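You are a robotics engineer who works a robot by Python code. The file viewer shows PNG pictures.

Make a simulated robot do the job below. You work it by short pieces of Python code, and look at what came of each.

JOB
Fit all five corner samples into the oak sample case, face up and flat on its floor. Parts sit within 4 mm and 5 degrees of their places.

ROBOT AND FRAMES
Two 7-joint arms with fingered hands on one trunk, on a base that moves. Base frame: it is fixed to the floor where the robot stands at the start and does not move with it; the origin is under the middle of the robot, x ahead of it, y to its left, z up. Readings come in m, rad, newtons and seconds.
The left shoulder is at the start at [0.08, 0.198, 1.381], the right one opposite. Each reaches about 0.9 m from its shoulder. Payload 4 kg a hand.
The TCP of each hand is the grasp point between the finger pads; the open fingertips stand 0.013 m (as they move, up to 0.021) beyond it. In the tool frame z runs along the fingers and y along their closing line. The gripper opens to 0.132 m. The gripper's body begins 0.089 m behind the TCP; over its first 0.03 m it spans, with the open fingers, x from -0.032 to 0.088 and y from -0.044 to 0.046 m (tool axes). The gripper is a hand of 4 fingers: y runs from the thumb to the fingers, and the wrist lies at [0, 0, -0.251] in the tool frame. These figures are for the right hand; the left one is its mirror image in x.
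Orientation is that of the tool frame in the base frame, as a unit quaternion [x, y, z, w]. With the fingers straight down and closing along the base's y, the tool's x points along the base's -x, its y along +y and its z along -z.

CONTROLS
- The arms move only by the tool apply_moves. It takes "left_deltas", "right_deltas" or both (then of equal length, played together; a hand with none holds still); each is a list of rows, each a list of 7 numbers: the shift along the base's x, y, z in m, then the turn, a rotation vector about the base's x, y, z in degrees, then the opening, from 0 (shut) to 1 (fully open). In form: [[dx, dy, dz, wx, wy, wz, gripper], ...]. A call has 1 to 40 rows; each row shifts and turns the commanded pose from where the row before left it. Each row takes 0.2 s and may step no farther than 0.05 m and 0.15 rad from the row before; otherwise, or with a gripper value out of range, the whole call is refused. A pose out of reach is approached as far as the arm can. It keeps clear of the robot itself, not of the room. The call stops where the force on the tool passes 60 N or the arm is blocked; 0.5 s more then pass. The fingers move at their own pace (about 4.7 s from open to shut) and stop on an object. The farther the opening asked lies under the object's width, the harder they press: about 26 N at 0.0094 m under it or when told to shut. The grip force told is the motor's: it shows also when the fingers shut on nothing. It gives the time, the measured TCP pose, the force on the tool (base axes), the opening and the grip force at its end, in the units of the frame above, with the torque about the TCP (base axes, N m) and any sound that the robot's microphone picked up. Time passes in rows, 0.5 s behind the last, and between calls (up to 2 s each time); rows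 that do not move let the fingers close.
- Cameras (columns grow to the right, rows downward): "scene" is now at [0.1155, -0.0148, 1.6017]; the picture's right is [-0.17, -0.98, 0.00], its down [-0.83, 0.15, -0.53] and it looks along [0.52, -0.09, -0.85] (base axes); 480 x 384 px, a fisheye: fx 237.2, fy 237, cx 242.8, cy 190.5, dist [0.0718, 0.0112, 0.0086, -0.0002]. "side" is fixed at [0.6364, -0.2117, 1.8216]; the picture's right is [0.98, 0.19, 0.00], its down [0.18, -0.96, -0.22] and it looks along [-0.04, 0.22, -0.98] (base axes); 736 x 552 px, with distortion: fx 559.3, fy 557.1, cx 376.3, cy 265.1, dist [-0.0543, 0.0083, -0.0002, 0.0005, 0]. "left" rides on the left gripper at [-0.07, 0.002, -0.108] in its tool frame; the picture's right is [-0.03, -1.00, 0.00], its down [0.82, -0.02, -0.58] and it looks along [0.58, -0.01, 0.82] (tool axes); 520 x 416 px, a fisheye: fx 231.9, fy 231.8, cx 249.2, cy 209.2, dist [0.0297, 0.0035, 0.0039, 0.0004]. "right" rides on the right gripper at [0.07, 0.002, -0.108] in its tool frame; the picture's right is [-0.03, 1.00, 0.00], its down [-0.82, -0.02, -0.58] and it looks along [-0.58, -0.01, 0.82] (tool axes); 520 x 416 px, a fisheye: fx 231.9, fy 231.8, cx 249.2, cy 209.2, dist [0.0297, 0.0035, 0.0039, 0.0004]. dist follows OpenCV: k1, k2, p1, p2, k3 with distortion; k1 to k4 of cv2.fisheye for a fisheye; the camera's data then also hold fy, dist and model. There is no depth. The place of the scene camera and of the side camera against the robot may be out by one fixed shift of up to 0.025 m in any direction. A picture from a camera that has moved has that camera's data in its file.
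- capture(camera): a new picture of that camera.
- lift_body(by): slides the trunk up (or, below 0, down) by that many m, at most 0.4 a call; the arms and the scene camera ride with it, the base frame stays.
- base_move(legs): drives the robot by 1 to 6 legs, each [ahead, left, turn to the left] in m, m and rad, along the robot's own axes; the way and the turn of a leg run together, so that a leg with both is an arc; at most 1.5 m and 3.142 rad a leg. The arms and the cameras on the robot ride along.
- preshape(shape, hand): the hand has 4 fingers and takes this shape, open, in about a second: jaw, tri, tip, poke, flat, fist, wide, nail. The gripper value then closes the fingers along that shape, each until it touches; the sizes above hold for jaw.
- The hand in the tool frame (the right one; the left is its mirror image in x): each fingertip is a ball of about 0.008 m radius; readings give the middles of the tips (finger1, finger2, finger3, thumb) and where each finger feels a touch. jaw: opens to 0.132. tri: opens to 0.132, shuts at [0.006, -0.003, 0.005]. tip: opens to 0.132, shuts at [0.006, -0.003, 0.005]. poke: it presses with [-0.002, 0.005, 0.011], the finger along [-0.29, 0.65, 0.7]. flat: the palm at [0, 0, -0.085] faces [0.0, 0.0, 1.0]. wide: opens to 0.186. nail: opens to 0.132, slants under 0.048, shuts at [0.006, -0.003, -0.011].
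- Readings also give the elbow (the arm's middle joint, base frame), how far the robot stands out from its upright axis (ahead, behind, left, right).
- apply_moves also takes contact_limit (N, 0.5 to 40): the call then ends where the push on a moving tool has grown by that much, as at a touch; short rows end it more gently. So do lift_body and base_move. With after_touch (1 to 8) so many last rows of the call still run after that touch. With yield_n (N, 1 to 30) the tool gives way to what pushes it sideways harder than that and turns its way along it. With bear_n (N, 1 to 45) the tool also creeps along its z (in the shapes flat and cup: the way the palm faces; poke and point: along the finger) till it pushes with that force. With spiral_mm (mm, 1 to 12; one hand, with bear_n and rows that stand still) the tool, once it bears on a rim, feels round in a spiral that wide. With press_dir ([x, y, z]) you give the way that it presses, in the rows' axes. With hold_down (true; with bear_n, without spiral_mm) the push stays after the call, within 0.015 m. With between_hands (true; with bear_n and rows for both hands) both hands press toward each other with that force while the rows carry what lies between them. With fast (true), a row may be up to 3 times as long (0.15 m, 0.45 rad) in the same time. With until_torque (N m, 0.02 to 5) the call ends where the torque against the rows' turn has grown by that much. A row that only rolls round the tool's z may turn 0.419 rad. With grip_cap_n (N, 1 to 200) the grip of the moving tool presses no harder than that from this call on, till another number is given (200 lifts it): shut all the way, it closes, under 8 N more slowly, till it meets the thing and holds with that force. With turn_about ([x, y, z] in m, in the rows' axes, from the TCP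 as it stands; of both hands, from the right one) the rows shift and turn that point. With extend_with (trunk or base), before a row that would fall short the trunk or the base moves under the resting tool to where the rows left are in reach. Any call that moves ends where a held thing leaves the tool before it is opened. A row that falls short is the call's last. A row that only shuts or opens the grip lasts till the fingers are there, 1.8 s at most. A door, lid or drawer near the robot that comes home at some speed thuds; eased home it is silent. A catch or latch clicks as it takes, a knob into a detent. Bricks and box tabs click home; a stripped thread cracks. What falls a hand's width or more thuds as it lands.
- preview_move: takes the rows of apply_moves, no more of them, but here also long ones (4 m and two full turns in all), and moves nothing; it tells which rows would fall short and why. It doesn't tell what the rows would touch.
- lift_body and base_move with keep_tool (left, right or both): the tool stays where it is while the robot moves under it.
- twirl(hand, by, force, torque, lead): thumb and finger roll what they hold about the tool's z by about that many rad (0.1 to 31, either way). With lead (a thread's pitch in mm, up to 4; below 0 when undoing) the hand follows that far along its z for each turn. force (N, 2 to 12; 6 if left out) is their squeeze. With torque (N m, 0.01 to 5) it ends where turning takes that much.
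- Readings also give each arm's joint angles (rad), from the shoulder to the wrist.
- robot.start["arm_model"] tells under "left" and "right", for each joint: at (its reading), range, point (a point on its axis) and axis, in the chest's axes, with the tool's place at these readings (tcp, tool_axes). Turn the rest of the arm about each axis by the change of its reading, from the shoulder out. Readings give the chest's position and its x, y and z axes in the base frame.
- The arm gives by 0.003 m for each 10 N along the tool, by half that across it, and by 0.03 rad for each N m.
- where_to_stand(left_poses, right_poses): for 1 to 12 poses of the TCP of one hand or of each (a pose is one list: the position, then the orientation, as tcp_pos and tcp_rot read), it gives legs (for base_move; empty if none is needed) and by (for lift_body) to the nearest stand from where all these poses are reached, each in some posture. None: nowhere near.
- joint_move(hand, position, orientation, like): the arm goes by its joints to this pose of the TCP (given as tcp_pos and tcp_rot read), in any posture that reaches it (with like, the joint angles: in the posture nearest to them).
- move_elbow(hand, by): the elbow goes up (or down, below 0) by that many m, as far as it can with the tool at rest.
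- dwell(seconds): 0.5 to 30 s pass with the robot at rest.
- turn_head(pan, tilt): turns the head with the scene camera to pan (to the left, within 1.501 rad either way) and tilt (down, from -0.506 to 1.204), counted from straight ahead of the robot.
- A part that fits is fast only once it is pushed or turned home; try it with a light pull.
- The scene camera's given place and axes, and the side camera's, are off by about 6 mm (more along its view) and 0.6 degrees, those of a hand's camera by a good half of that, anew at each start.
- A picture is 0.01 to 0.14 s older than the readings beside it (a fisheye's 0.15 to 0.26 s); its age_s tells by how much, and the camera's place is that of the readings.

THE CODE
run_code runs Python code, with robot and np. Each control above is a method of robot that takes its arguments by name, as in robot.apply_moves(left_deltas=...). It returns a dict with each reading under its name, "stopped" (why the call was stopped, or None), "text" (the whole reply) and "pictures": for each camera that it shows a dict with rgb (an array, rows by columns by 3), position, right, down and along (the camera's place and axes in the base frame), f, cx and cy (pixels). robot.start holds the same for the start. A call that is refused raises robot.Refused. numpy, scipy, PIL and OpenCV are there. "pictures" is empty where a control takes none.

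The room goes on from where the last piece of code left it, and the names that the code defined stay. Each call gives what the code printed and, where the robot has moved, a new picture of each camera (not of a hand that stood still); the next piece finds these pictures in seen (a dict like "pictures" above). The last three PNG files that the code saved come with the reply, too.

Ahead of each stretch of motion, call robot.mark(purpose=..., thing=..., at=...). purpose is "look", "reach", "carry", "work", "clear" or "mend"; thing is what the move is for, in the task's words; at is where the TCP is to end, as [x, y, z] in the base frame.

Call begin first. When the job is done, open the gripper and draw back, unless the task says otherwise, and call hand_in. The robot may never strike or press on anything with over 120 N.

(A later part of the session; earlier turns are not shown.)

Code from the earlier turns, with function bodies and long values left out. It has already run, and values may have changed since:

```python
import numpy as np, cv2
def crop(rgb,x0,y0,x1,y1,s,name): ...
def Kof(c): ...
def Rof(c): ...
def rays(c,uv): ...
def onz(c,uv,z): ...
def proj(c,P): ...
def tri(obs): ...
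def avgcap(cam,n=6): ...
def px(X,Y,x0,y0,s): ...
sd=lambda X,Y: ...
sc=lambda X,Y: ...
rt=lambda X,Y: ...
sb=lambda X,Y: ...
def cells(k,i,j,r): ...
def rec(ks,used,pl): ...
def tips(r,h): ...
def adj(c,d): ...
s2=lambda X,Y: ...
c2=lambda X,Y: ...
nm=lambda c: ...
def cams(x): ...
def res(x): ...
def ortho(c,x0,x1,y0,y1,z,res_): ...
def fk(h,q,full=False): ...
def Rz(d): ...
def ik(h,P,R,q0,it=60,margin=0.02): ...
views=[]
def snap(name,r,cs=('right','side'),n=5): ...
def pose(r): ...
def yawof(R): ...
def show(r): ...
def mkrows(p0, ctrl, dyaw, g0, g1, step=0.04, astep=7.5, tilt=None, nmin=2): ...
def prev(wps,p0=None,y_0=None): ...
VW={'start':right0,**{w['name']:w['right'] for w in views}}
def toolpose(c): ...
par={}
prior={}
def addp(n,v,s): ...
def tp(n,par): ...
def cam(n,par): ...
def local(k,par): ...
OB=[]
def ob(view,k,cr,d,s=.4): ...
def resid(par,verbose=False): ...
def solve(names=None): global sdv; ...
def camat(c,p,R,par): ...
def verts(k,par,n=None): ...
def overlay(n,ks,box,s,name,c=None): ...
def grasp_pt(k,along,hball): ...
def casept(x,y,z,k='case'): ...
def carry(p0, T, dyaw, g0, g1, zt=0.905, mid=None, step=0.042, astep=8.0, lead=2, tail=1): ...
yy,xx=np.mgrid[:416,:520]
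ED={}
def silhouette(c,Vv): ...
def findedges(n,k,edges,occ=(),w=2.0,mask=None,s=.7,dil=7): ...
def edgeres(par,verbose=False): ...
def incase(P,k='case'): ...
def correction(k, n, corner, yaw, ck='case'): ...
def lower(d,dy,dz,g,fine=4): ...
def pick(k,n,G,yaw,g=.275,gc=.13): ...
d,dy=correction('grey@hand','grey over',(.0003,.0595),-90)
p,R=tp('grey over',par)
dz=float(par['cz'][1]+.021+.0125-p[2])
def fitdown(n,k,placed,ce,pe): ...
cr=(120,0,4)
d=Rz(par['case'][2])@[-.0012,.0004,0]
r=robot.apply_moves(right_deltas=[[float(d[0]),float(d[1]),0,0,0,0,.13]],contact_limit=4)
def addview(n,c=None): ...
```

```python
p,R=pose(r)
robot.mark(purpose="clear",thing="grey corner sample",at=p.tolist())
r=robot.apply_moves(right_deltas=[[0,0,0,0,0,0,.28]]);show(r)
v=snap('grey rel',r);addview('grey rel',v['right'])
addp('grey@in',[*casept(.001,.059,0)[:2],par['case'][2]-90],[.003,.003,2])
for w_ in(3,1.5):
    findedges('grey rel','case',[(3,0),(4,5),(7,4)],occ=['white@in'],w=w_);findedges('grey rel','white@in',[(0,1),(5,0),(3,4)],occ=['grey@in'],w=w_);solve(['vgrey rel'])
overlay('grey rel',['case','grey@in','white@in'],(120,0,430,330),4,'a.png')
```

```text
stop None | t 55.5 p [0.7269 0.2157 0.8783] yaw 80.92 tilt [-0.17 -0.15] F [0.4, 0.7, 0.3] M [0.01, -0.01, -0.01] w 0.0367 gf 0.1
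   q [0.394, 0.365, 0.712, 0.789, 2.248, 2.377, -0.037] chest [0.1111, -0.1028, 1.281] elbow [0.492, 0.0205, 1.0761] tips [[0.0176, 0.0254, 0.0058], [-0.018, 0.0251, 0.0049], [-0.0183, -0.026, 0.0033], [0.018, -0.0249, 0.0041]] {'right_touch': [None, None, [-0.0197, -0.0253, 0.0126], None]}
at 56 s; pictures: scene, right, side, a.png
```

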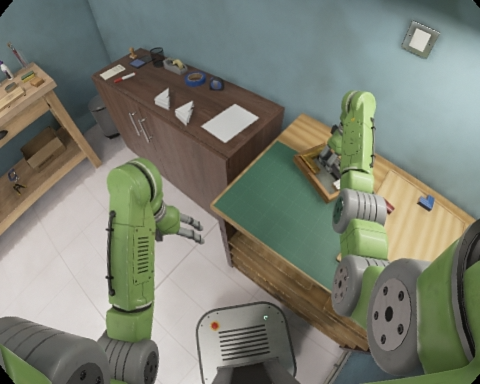

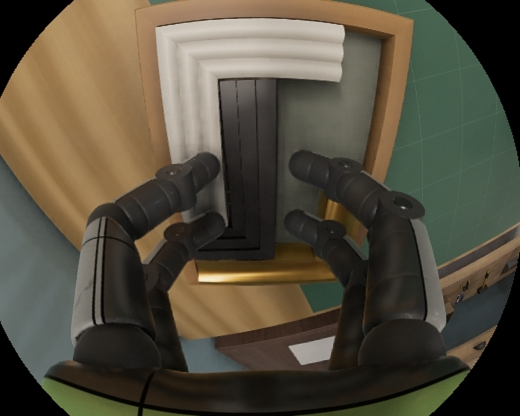

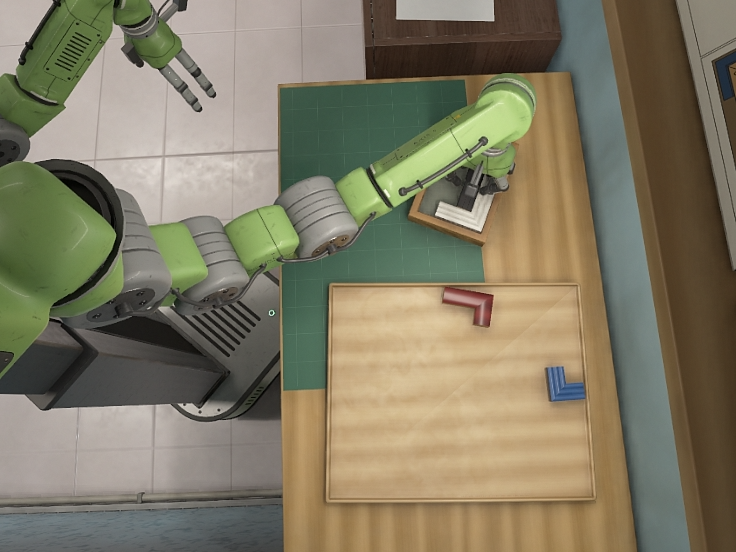

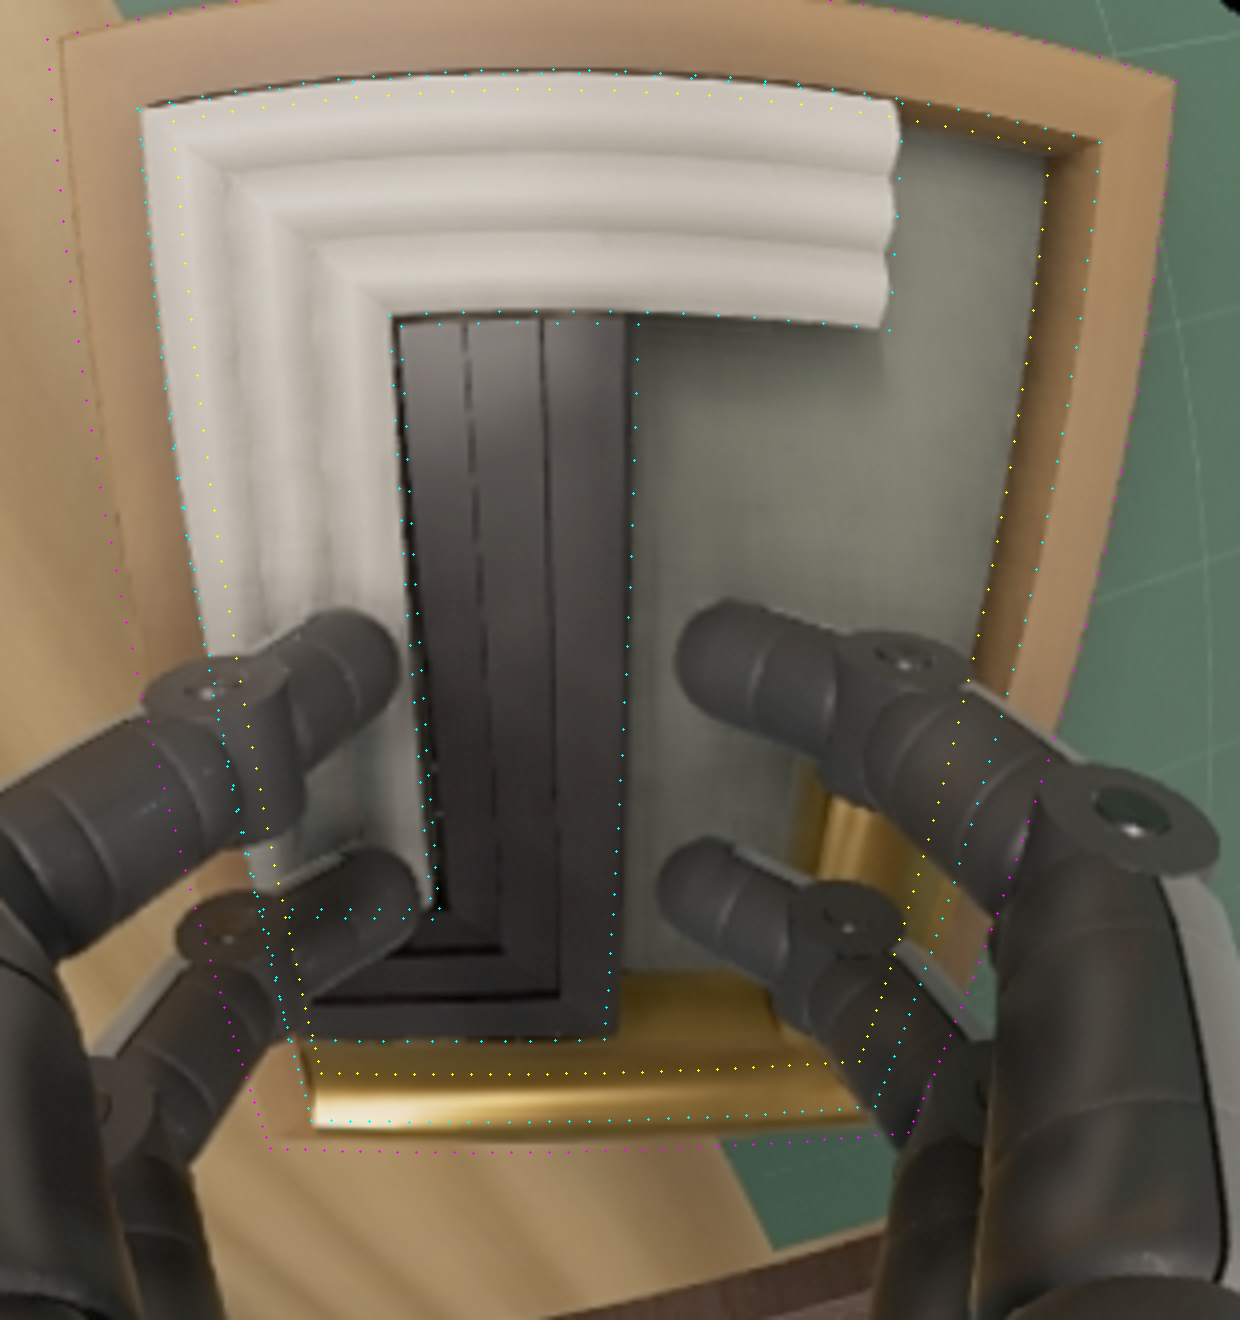

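```python
bad=('grey down','grey down2','grey rel')
OB[:]=[o for o in OB if o[0] not in bad]
for key in [k for k in ED if k[0] in bad]: ED.pop(key)
p,R=pose(r);G=grasp_pt('red',.058,.0165);T=G+[0,0,.033]
rows=carry(p,T,par['red'][2]+360-yawof(R),.28,.28,zt=.905)
pv=robot.preview_move(right_deltas=rows)['text'];print(len(rows),pv)
if pv.startswith('every'):
    robot.mark(purpose="reach",thing="red corner sample",at=G.tolist())
    r=robot.apply_moves(right_deltas=rows);show(r)
    v=snap('red hover',r);addview('red hover',v['right'])
    overlay('red hover',['red'],(160,40,380,250),5,'a.png')
    crop(v['side']['rgb'],395,105,535,255,7,'b.png')
```

```text
19 every row is in reach
right fingertips at the last pose, as now bent (base frame): [[0.762, -0.028, 0.874], [0.726, -0.028, 0.874], [0.725, 0.023, 0.875], [0.761, 0.021, 0.875]]
stop None | t 59.7 p [ 0.7434 -0.001   0.879 ] yaw -178.62 tilt [-0.12  0.11] F [0.0, -0.3, 0.2] M [0.01, -0.01, 0.02] w 0.0358 gf 0.1
   q [0.813, -0.215, 1.419, 0.618, 2.302, 2.302, -2.155] chest [0.1119, -0.1051, 1.2812] elbow [0.4511, -0.0868, 1.0899] tips [[0.0178, 0.0266, 0.0059], [-0.018, 0.026, 0.0065], [-0.0178, -0.0258, 0.0052], [0.0183, -0.0265, 0.0055]] {}
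at 60 s; pictures: scene, right, side, a.png, b.png
```

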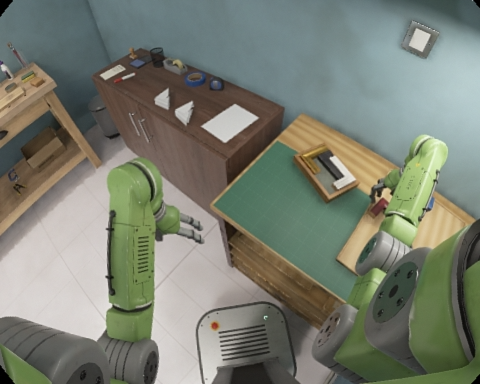

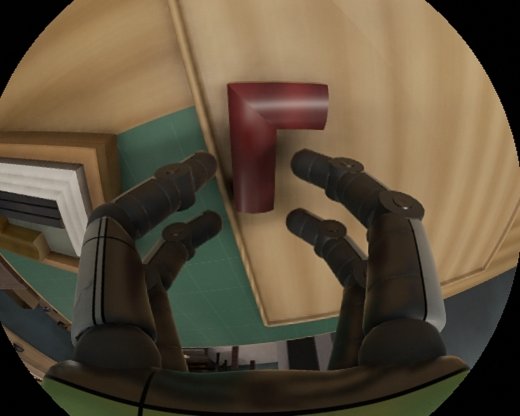

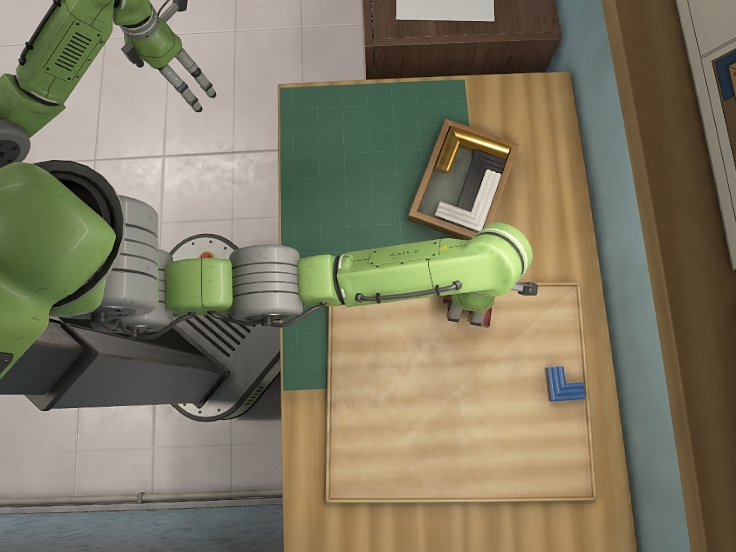

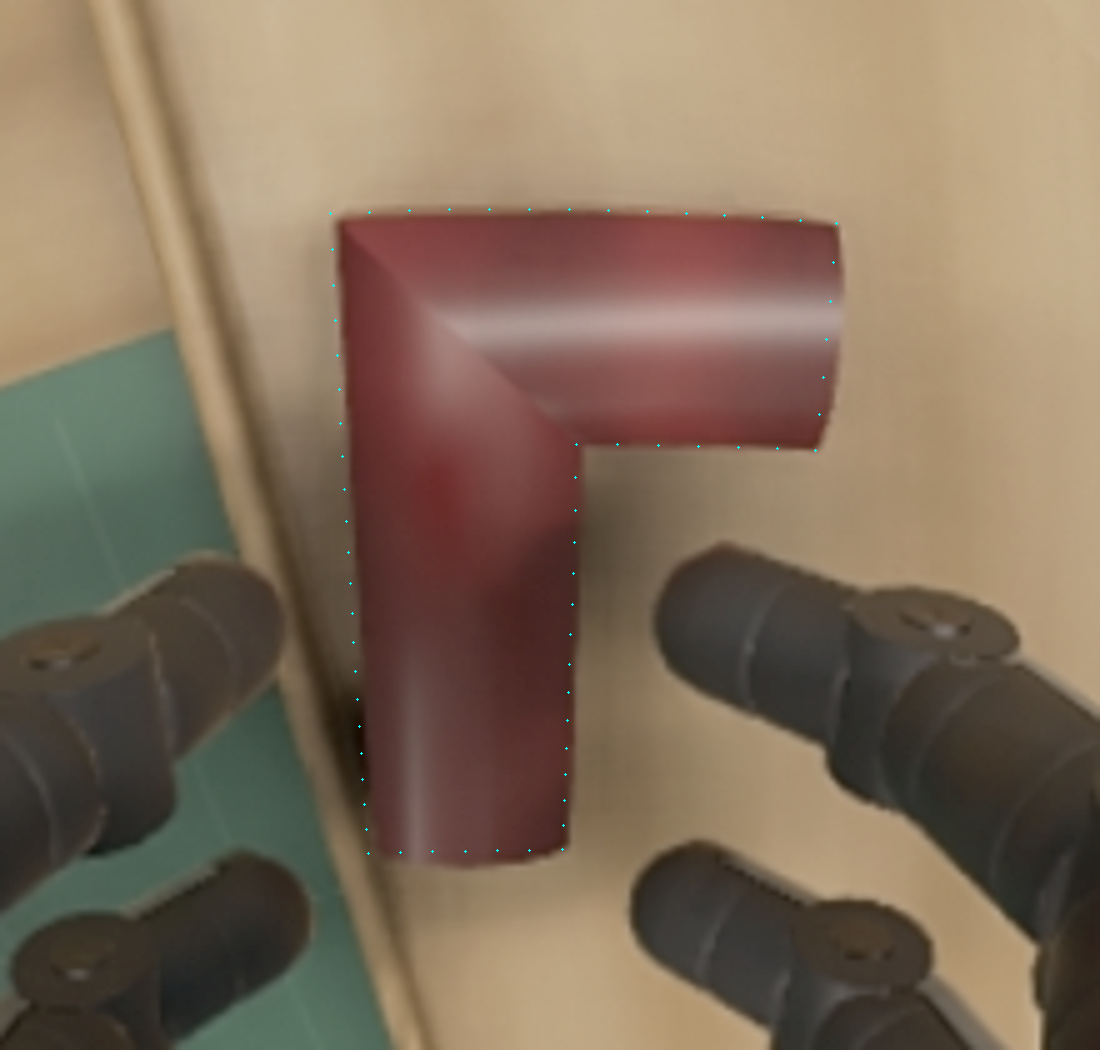

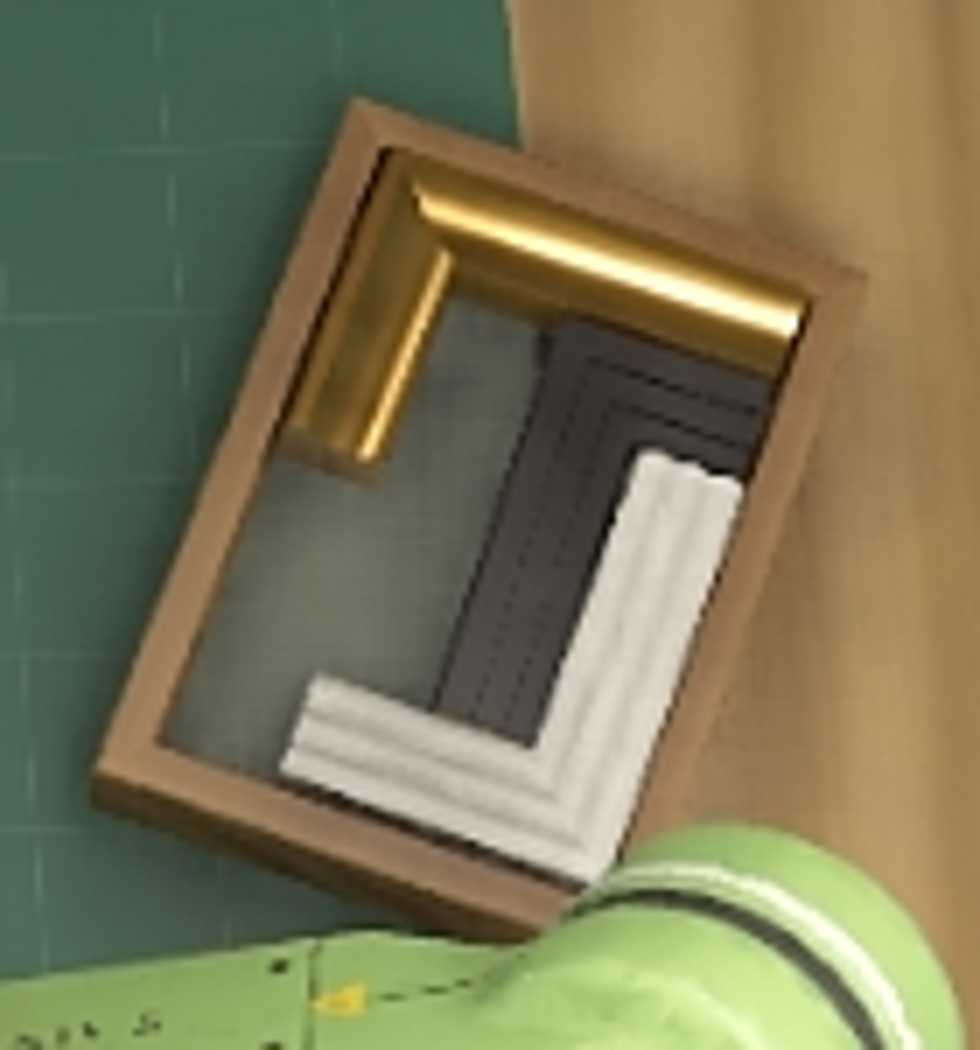

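```python
ob('red hover','red',(160,40,5),{0:(336,217),1:(371,853),2:(567,849),3:(582,445),4:(819,450),5:(839,224)},.4)
solve(['vred hover','red']);RE=[(0,1),(2,3),(3,4),(5,0)]
findedges('red hover','red',RE,w=1.5)
print(solve());edgeres(par,'red hover')
for n in ['he','cz','cell','ztray','hred','red','vred hover']: print(n,par[n].round(4),sdv[n].round(4))
def descend(k,n,G,yaw,E,g=.275):
    global r
    p,R=tp(n,par);dy=(yaw-yawof(R)+180)%360-180;print(G-p,dy)
    robot.mark(purpose="reach",thing=k+" corner sample",at=G.tolist())
    rows=mkrows(p,[G+[0,0,.02],G+[0,0,.008],G],dy,g,g,step=.012)
    r=robot.apply_moves(right_deltas=rows,contact_limit=4);show(r)
    m=k+' low';v=snap(m,r);addview(m,v['right']);prior['v'+m][1][:3]=.003
    for w_ in(5,2):
        findedges(m,k,E,w=w_);solve(['v'+m])
    edgeres(par,m);p,R=tp(m,par);print('left to go',G-p,(yaw-yawof(R)+180)%360-180)
G=grasp_pt('red',.058,.0165)
descend('red','red hover',G,par['red'][2],RE)
overlay('red low',['red'],(160,50,400,270),5,'a.png')
```

```text
466.3789852557073
red hover red {(0, 1): (16, -0.02, 0.16), (2, 3): (13, -0.28, 0.2), (3, 4): (7, -0.1, 0.18), (5, 0): (16, -0.03, 0.23)}
he [-0.005  -0.002   0.0068 -0.0007  0.0076 -0.0042] [0.0003 0.0002 0.0003 0.0013 0.0012 0.0013]
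cz [0.8563 0.8427 0.825  0.8557] [0.0005 0.0005 0.02   0.0005]
cell [0.0301 0.0016] [0.0001 0.0001]
ztray [0.8259] [0.0006]
hred [0.0168 0.0166] [0.0003 0.0003]
red [   0.8008    0.0124 -178.6926] [0.0004 0.0004 0.1453]
vred hover [ 0.0001  0.0007  0.0001 -0.0003 -0.0003 -0.002 ] [0.0005 0.0004 0.0005 0.0029 0.0028 0.0024]
[-0.00180343 -0.0001322  -0.03225922] 0.03611506651159857
stop None | t 61.5 p [ 0.7409 -0.0021  0.8487] yaw -178.74 tilt [-0.12  0.23] F [-0.3, 0.1, 2.7] M [0.09, 0.04, 0.01] w 0.0358 gf 0.1
   q [0.812, -0.22, 1.332, 0.658, 2.363, 2.21, -2.094] chest [0.1115, -0.1045, 1.2807] elbow [0.4489, -0.0871, 1.0743] tips [[0.0178, 0.0266, 0.0059], [-0.018, 0.026, 0.0065], [-0.0178, -0.0258, 0.0052], [0.0183, -0.0265, 0.0055]] {'right_touch': [None, None, [-0.0154, -0.0253, 0.014], [0.0199, -0.0293, 0.0139]]}
red low red {(0, 1): (13, 0.03, 0.12), (2, 3): (3, 0.16, 0.29), (3, 4): (9, -0.11, 0.18), (5, 0): (21, -0.01, 0.18)}
left to go [ 0.00034306 -0.00023405  0.00159161] 0.06013450261156095
at 61 s; pictures: scene, right, side, a.png
```

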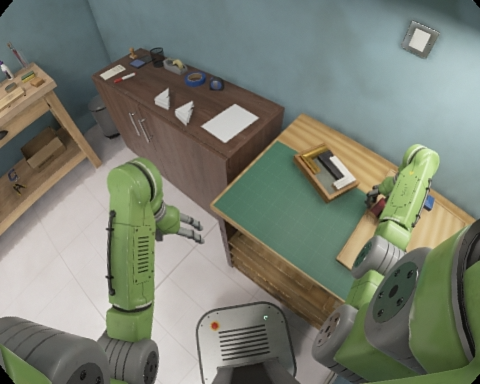

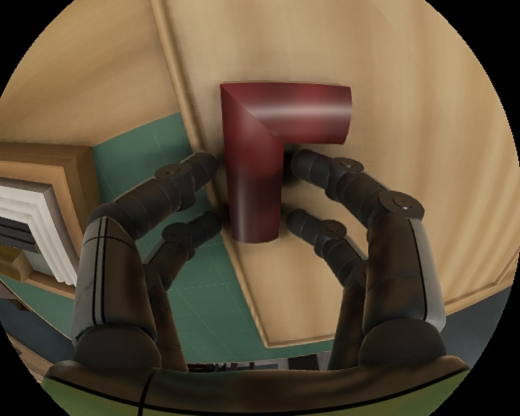

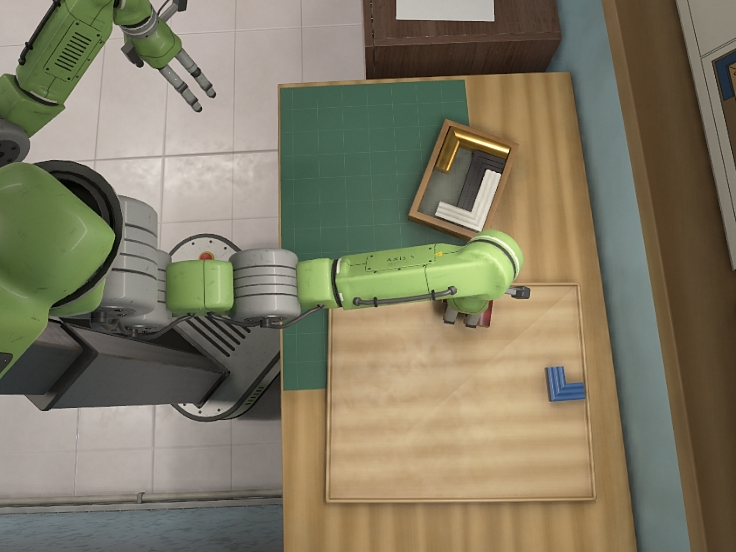

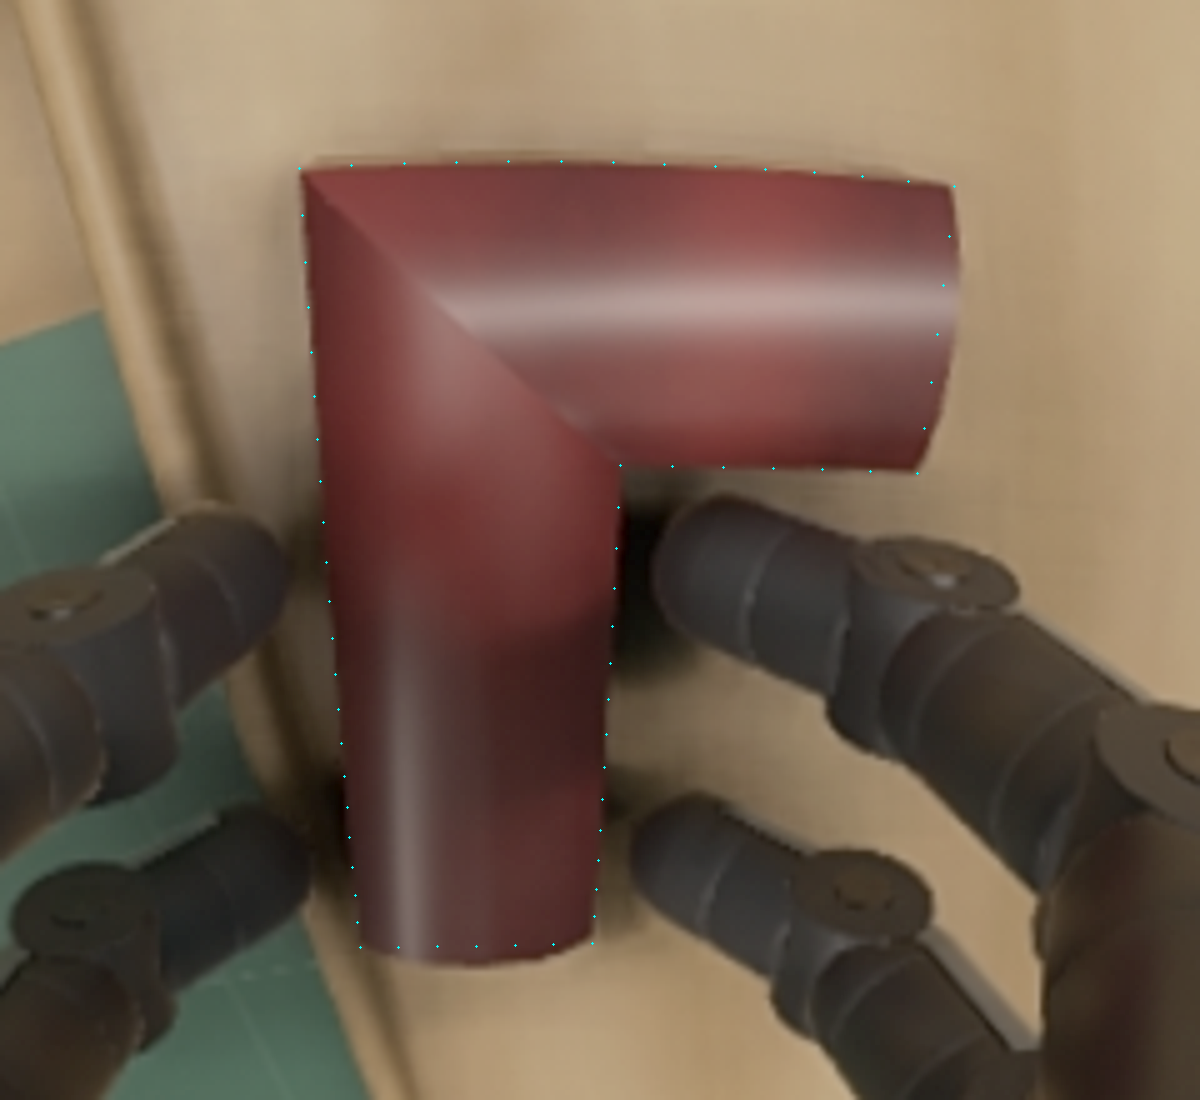

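```python
r=robot.apply_moves(right_deltas=[[0,0,.0012,0,0,0,.275],[0,0,0,0,0,0,.13]],grip_cap_n=14);show(r);print(r.get('right_mean force'))
v=snap('red grip',r);addview('red grip',v['right'])
addp('red@hand',[.058,-.0142,.0205,0,0,0],[.003,.0005,.002,1,.4,.4])
for w_ in(4,1.5):
    findedges('red grip','red@hand',RE,w=w_);solve(['red@hand'])
print(par['red@hand'].round(4))
overlay('red grip',['red@hand'],(160,50,400,270),5,'a.png')
```

```text
stop None | t 62.9 p [ 0.7411 -0.0022  0.849 ] yaw -178.74 tilt [-0.12  0.11] F [0.0, 0.3, 0.4] M [0.01, 0.04, 0.0] w 0.0241 gf 13.8
   q [0.812, -0.222, 1.335, 0.658, 2.36, 2.213, -2.096] chest [0.1112, -0.1038, 1.2809] elbow [0.4464, -0.0874, 1.0765] tips [[0.0183, 0.0196, 0.0053], [-0.0181, 0.0193, 0.0056], [-0.0182, -0.0189, 0.0052], [0.0177, -0.0183, 0.0049]] {'right_touch': [[0.0177, 0.0148, 0.0049], [-0.0185, 0.0132, 0.0049], [-0.018, -0.0142, 0.0038], [0.0186, -0.0137, 0.0055]]}
None
[ 0.0579 -0.0138  0.0195 -0.2217 -0.0158  0.0096]
at 63 s; pictures: scene, right, side, a.png
```

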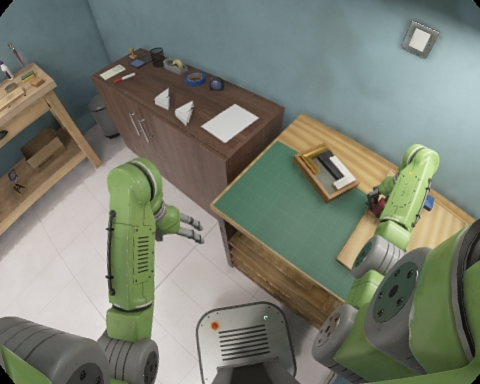

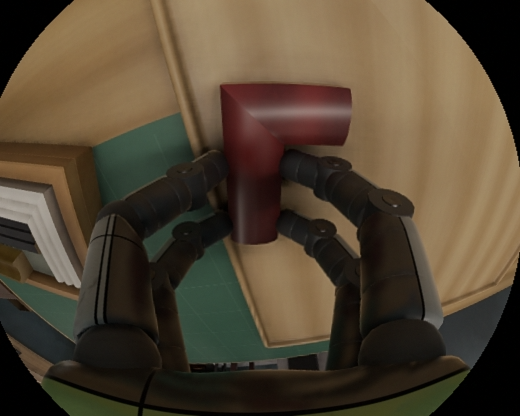

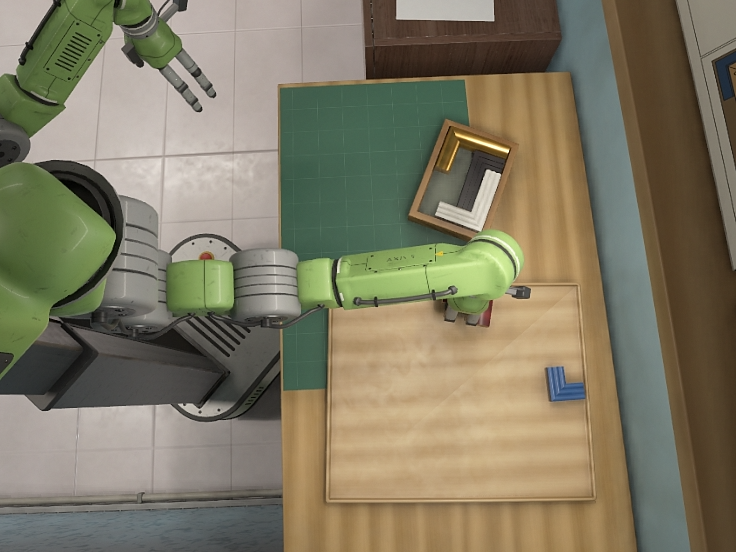

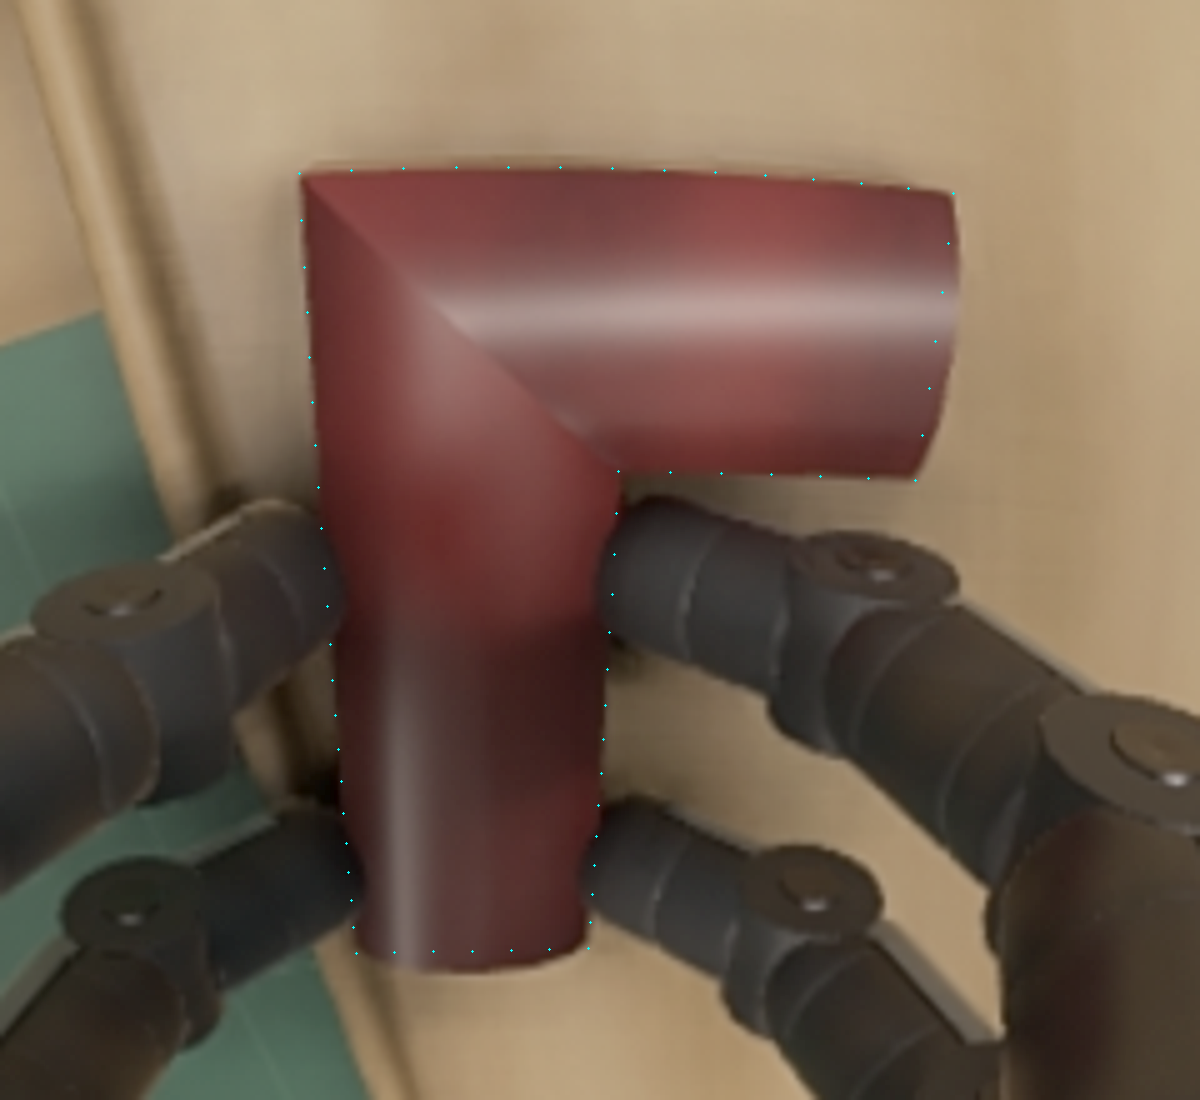

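```python
p,R=tp('red grip',par);d,dy=correction('red@hand','red grip',(-.0005,-.0288),90);T=np.r_[p[:2]+d,.894];print(T,dy)
rows=carry(p,T,dy,.13,.13,zt=.908)
pv=robot.preview_move(right_deltas=rows)['text'];print(len(rows),pv)
if pv.startswith('every'):
    robot.mark(purpose="carry",thing="red corner sample",at=[T[0],T[1],.878])
    r=robot.apply_moves(right_deltas=rows);show(r)
    v=snap('red over',r);addview('red over',v['right'])
    overlay('red over',['case','red@hand','grey@in','gold@in'],(95,0,395,290),4,'a.png')
```

```text
[0.70290546 0.24920772 0.894     ] -100.7989641765846
19 every row is in reach
right fingertips at the last pose, as now bent (base frame): [[0.681, 0.236, 0.889], [0.686, 0.271, 0.889], [0.725, 0.265, 0.889], [0.719, 0.229, 0.889]]
stop None | t 67.1 p [0.7036 0.2501 0.8944] yaw 80.18 tilt [0.09 0.07] F [0.2, -0.5, -0.4] M [0.01, 0.0, -0.01] w 0.0243 gf 13.6
   q [0.318, 0.414, 0.667, 0.831, 2.194, 2.454, -0.007] chest [0.1121, -0.1026, 1.2815] elbow [0.49, 0.0383, 1.0801] tips [[0.0183, 0.0196, 0.0053], [-0.0181, 0.0193, 0.0056], [-0.0182, -0.0189, 0.0052], [0.0177, -0.0183, 0.0049]] {'right_touch': [[0.0181, 0.0152, 0.0058], [-0.0184, 0.0136, 0.0048], [-0.0179, -0.0137, 0.005], [0.0177, -0.0142, 0.005]]}
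at 67 s; pictures: scene, right, side, a.png
```

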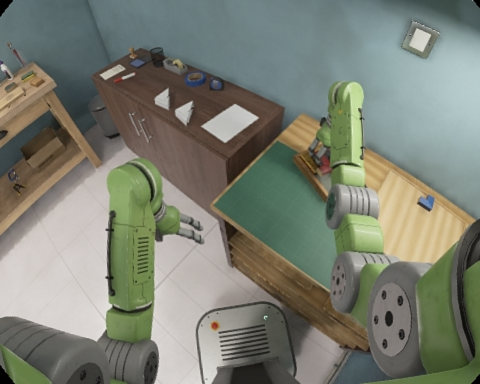

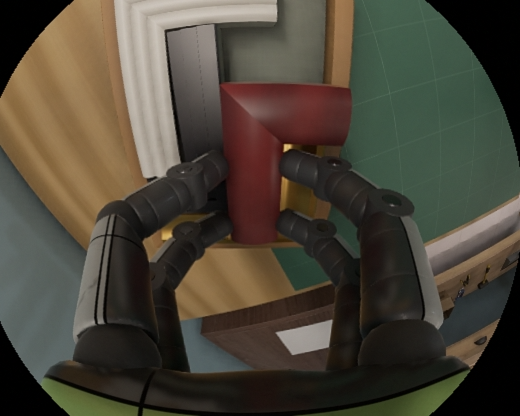

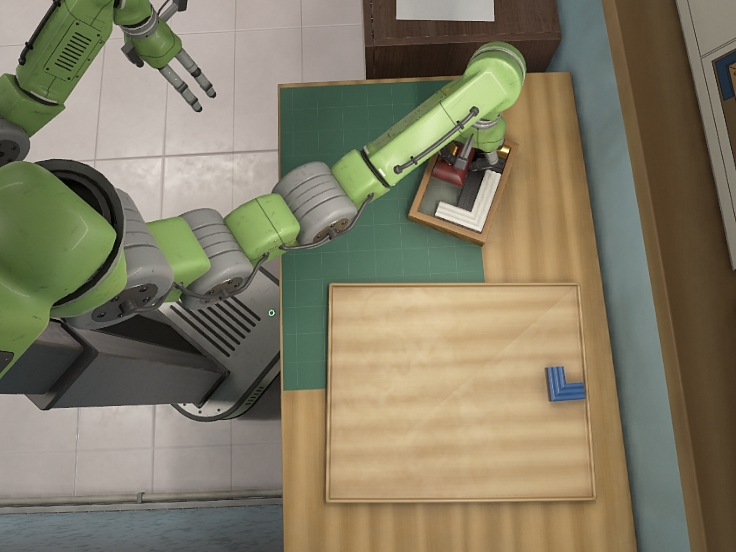

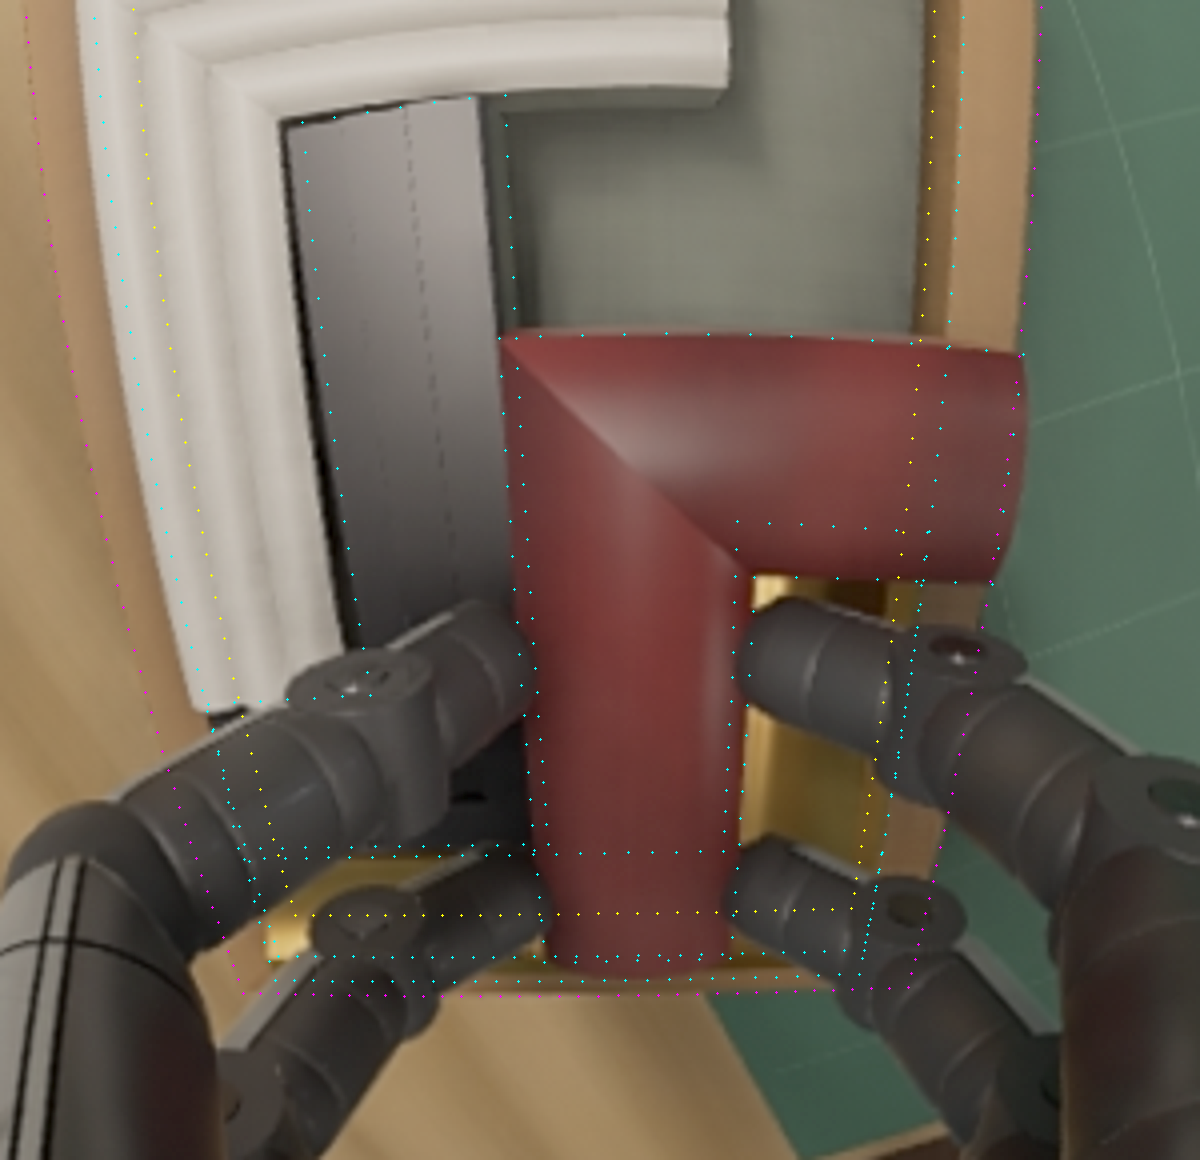

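```python
addp('white@in2',par['white@in'],[.003,.003,2])
cr=(120,0,4)
ob('grey rel','case',cr,{5:(62,39),4:(1176,80),0:(1102,141),6:(272,1140)},.4)
ob('grey rel','white@in2',cr,{0:(141,109),3:(392,317),4:(879,329),5:(891,100),2:(432,905)},.6)
ob('grey rel','grey@in',cr,{0:(618,1036),1:(628,316),2:(396,321),3:(448,908)},.5)
cr=(95,0,4)
ob('red over','white@in2',cr,{3:(279,122),4:(724,88),1:(196,708),10:(718,105)},.6)
ob('red over','grey@in',cr,{1:(477,96),2:(287,130)},.6)
fr=['vgrey rel','vred over','white@in2','grey@in']
findedges('red over','case',[(3,0),(7,4),(6,7)],occ=['red@hand'],w=2.5);solve(fr)
findedges('red over','case',[(3,0),(7,4),(6,7)],occ=['red@hand'],w=1.5)
findedges('red over','grey@in',[(0,1),(5,0)],occ=['red@hand'],w=1.5)
findedges('red over','red@hand',RE,w=1.5)
findedges('grey rel','case',[(3,0),(4,5),(6,7),(7,4)],occ=['gold@in'],w=1.5,dil=3)
findedges('grey rel','grey@in',[(0,1),(5,0)],w=1.5,mask=np.uint8(xx<226))
findedges('grey rel','gold@in',[(8,9),(9,10)],occ=['grey@in'],w=2)
print(solve());edgeres(par,'red over');edgeres(par,'grey rel')
for n in ['he','cdim','cz','cell','hwhite','hgrey','hgold','red@hand','vred over','vgrey rel']: print(n,par[n].round(4),sdv[n].round(4))
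for k in('red@hand','grey@in','white@in2','gold@in'): print(k,(incase(verts(k,par,'red over'))[6:]*1000).round(1).tolist())
overlay('red over',['case','red@hand','grey@in','gold@in'],(95,0,395,290),4,'a.png')
overlay('grey rel',['case','grey@in','gold@in'],(120,0,430,330),4,'b.png')
```

```text
530.8049220733739
red over case {(3, 0): (13, -0.38, 0.09), (6, 7): (12, 0.03, 0.14), (7, 4): (13, 0.26, 0.19)}
red over red@hand {(0, 1): (13, -0.12, 0.16), (2, 3): (4, 0.06, 0.13), (3, 4): (8, -0.14, 0.23), (5, 0): (20, -0.03, 0.2)}
grey rel case {(3, 0): (19, -0.16, 0.16), (4, 5): (14, -0.11, 0.43), (6, 7): (2, 0.37, 0.1), (7, 4): (22, 0.27, 0.16)}
grey rel grey@in {(0, 1): (27, -0.23, 0.73), (5, 0): (4, -0.15, 0.2)}
grey rel gold@in {(8, 9): (1, -0.12, 0.0)}
he [-0.005  -0.002   0.0068 -0.0006  0.0077 -0.0039] [0.0002 0.0002 0.0003 0.0012 0.0011 0.0013]
cdim [0.1233 0.1833 0.0119] [0.0003 0.0004 0.    ]
cz [0.8564 0.8428 0.825  0.8557] [0.0005 0.0005 0.02   0.0005]
cell [0.0302 0.0016] [0.0001 0.0001]
hwhite [0.0202 0.0204] [0.0003 0.0004]
hgrey [0.0208 0.0171] [0.0003 0.0003]
hgold [0.0217 0.0183] [0.0004 0.0005]
red@hand [ 0.0579 -0.0139  0.0198 -0.2281 -0.0095  0.0531] [0.0002 0.0002 0.0006 0.1326 0.3835 0.3777]
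vred over [-0.0004 -0.0005  0.0009 -0.0002 -0.0008 -0.0018] [0.0004 0.0004 0.0004 0.0024 0.0028 0.002 ]
vgrey rel [ 0.001   0.0003  0.0003 -0.0001 -0.002  -0.0006] [0.0004 0.0003 0.0004 0.002  0.0024 0.0014]
red@hand [[-0.4, -28.2, 32.5], [-0.2, 60.6, 32.7], [-28.7, 60.7, 32.7], [-28.9, 0.4, 32.5], [-59.1, 0.5, 32.5], [-59.2, -28.0, 32.4]]
grey@in [[-0.8, 58.6, 0.0], [3.2, -60.3, 0.0], [31.8, -59.4, 0.0], [28.7, 31.0, 0.0], [58.8, 32.1, 0.0], [57.9, 60.6, 0.0]]
white@in2 [[60.4, -89.6, 0.0], [60.3, 29.5, 0.0], [31.7, 29.4, 0.0], [31.8, -61.0, 0.0], [-28.5, -61.1, 0.0], [-28.4, -89.6, 0.0]]
gold@in [[-58.8, 90.8, 0.0], [60.2, 91.1, 0.0], [60.3, 62.6, 0.0], [-30.2, 62.3, 0.0], [-30.0, 2.0, 0.0], [-58.6, 1.9, 0.0]]
at 67 s; pictures: a.png, b.png
```

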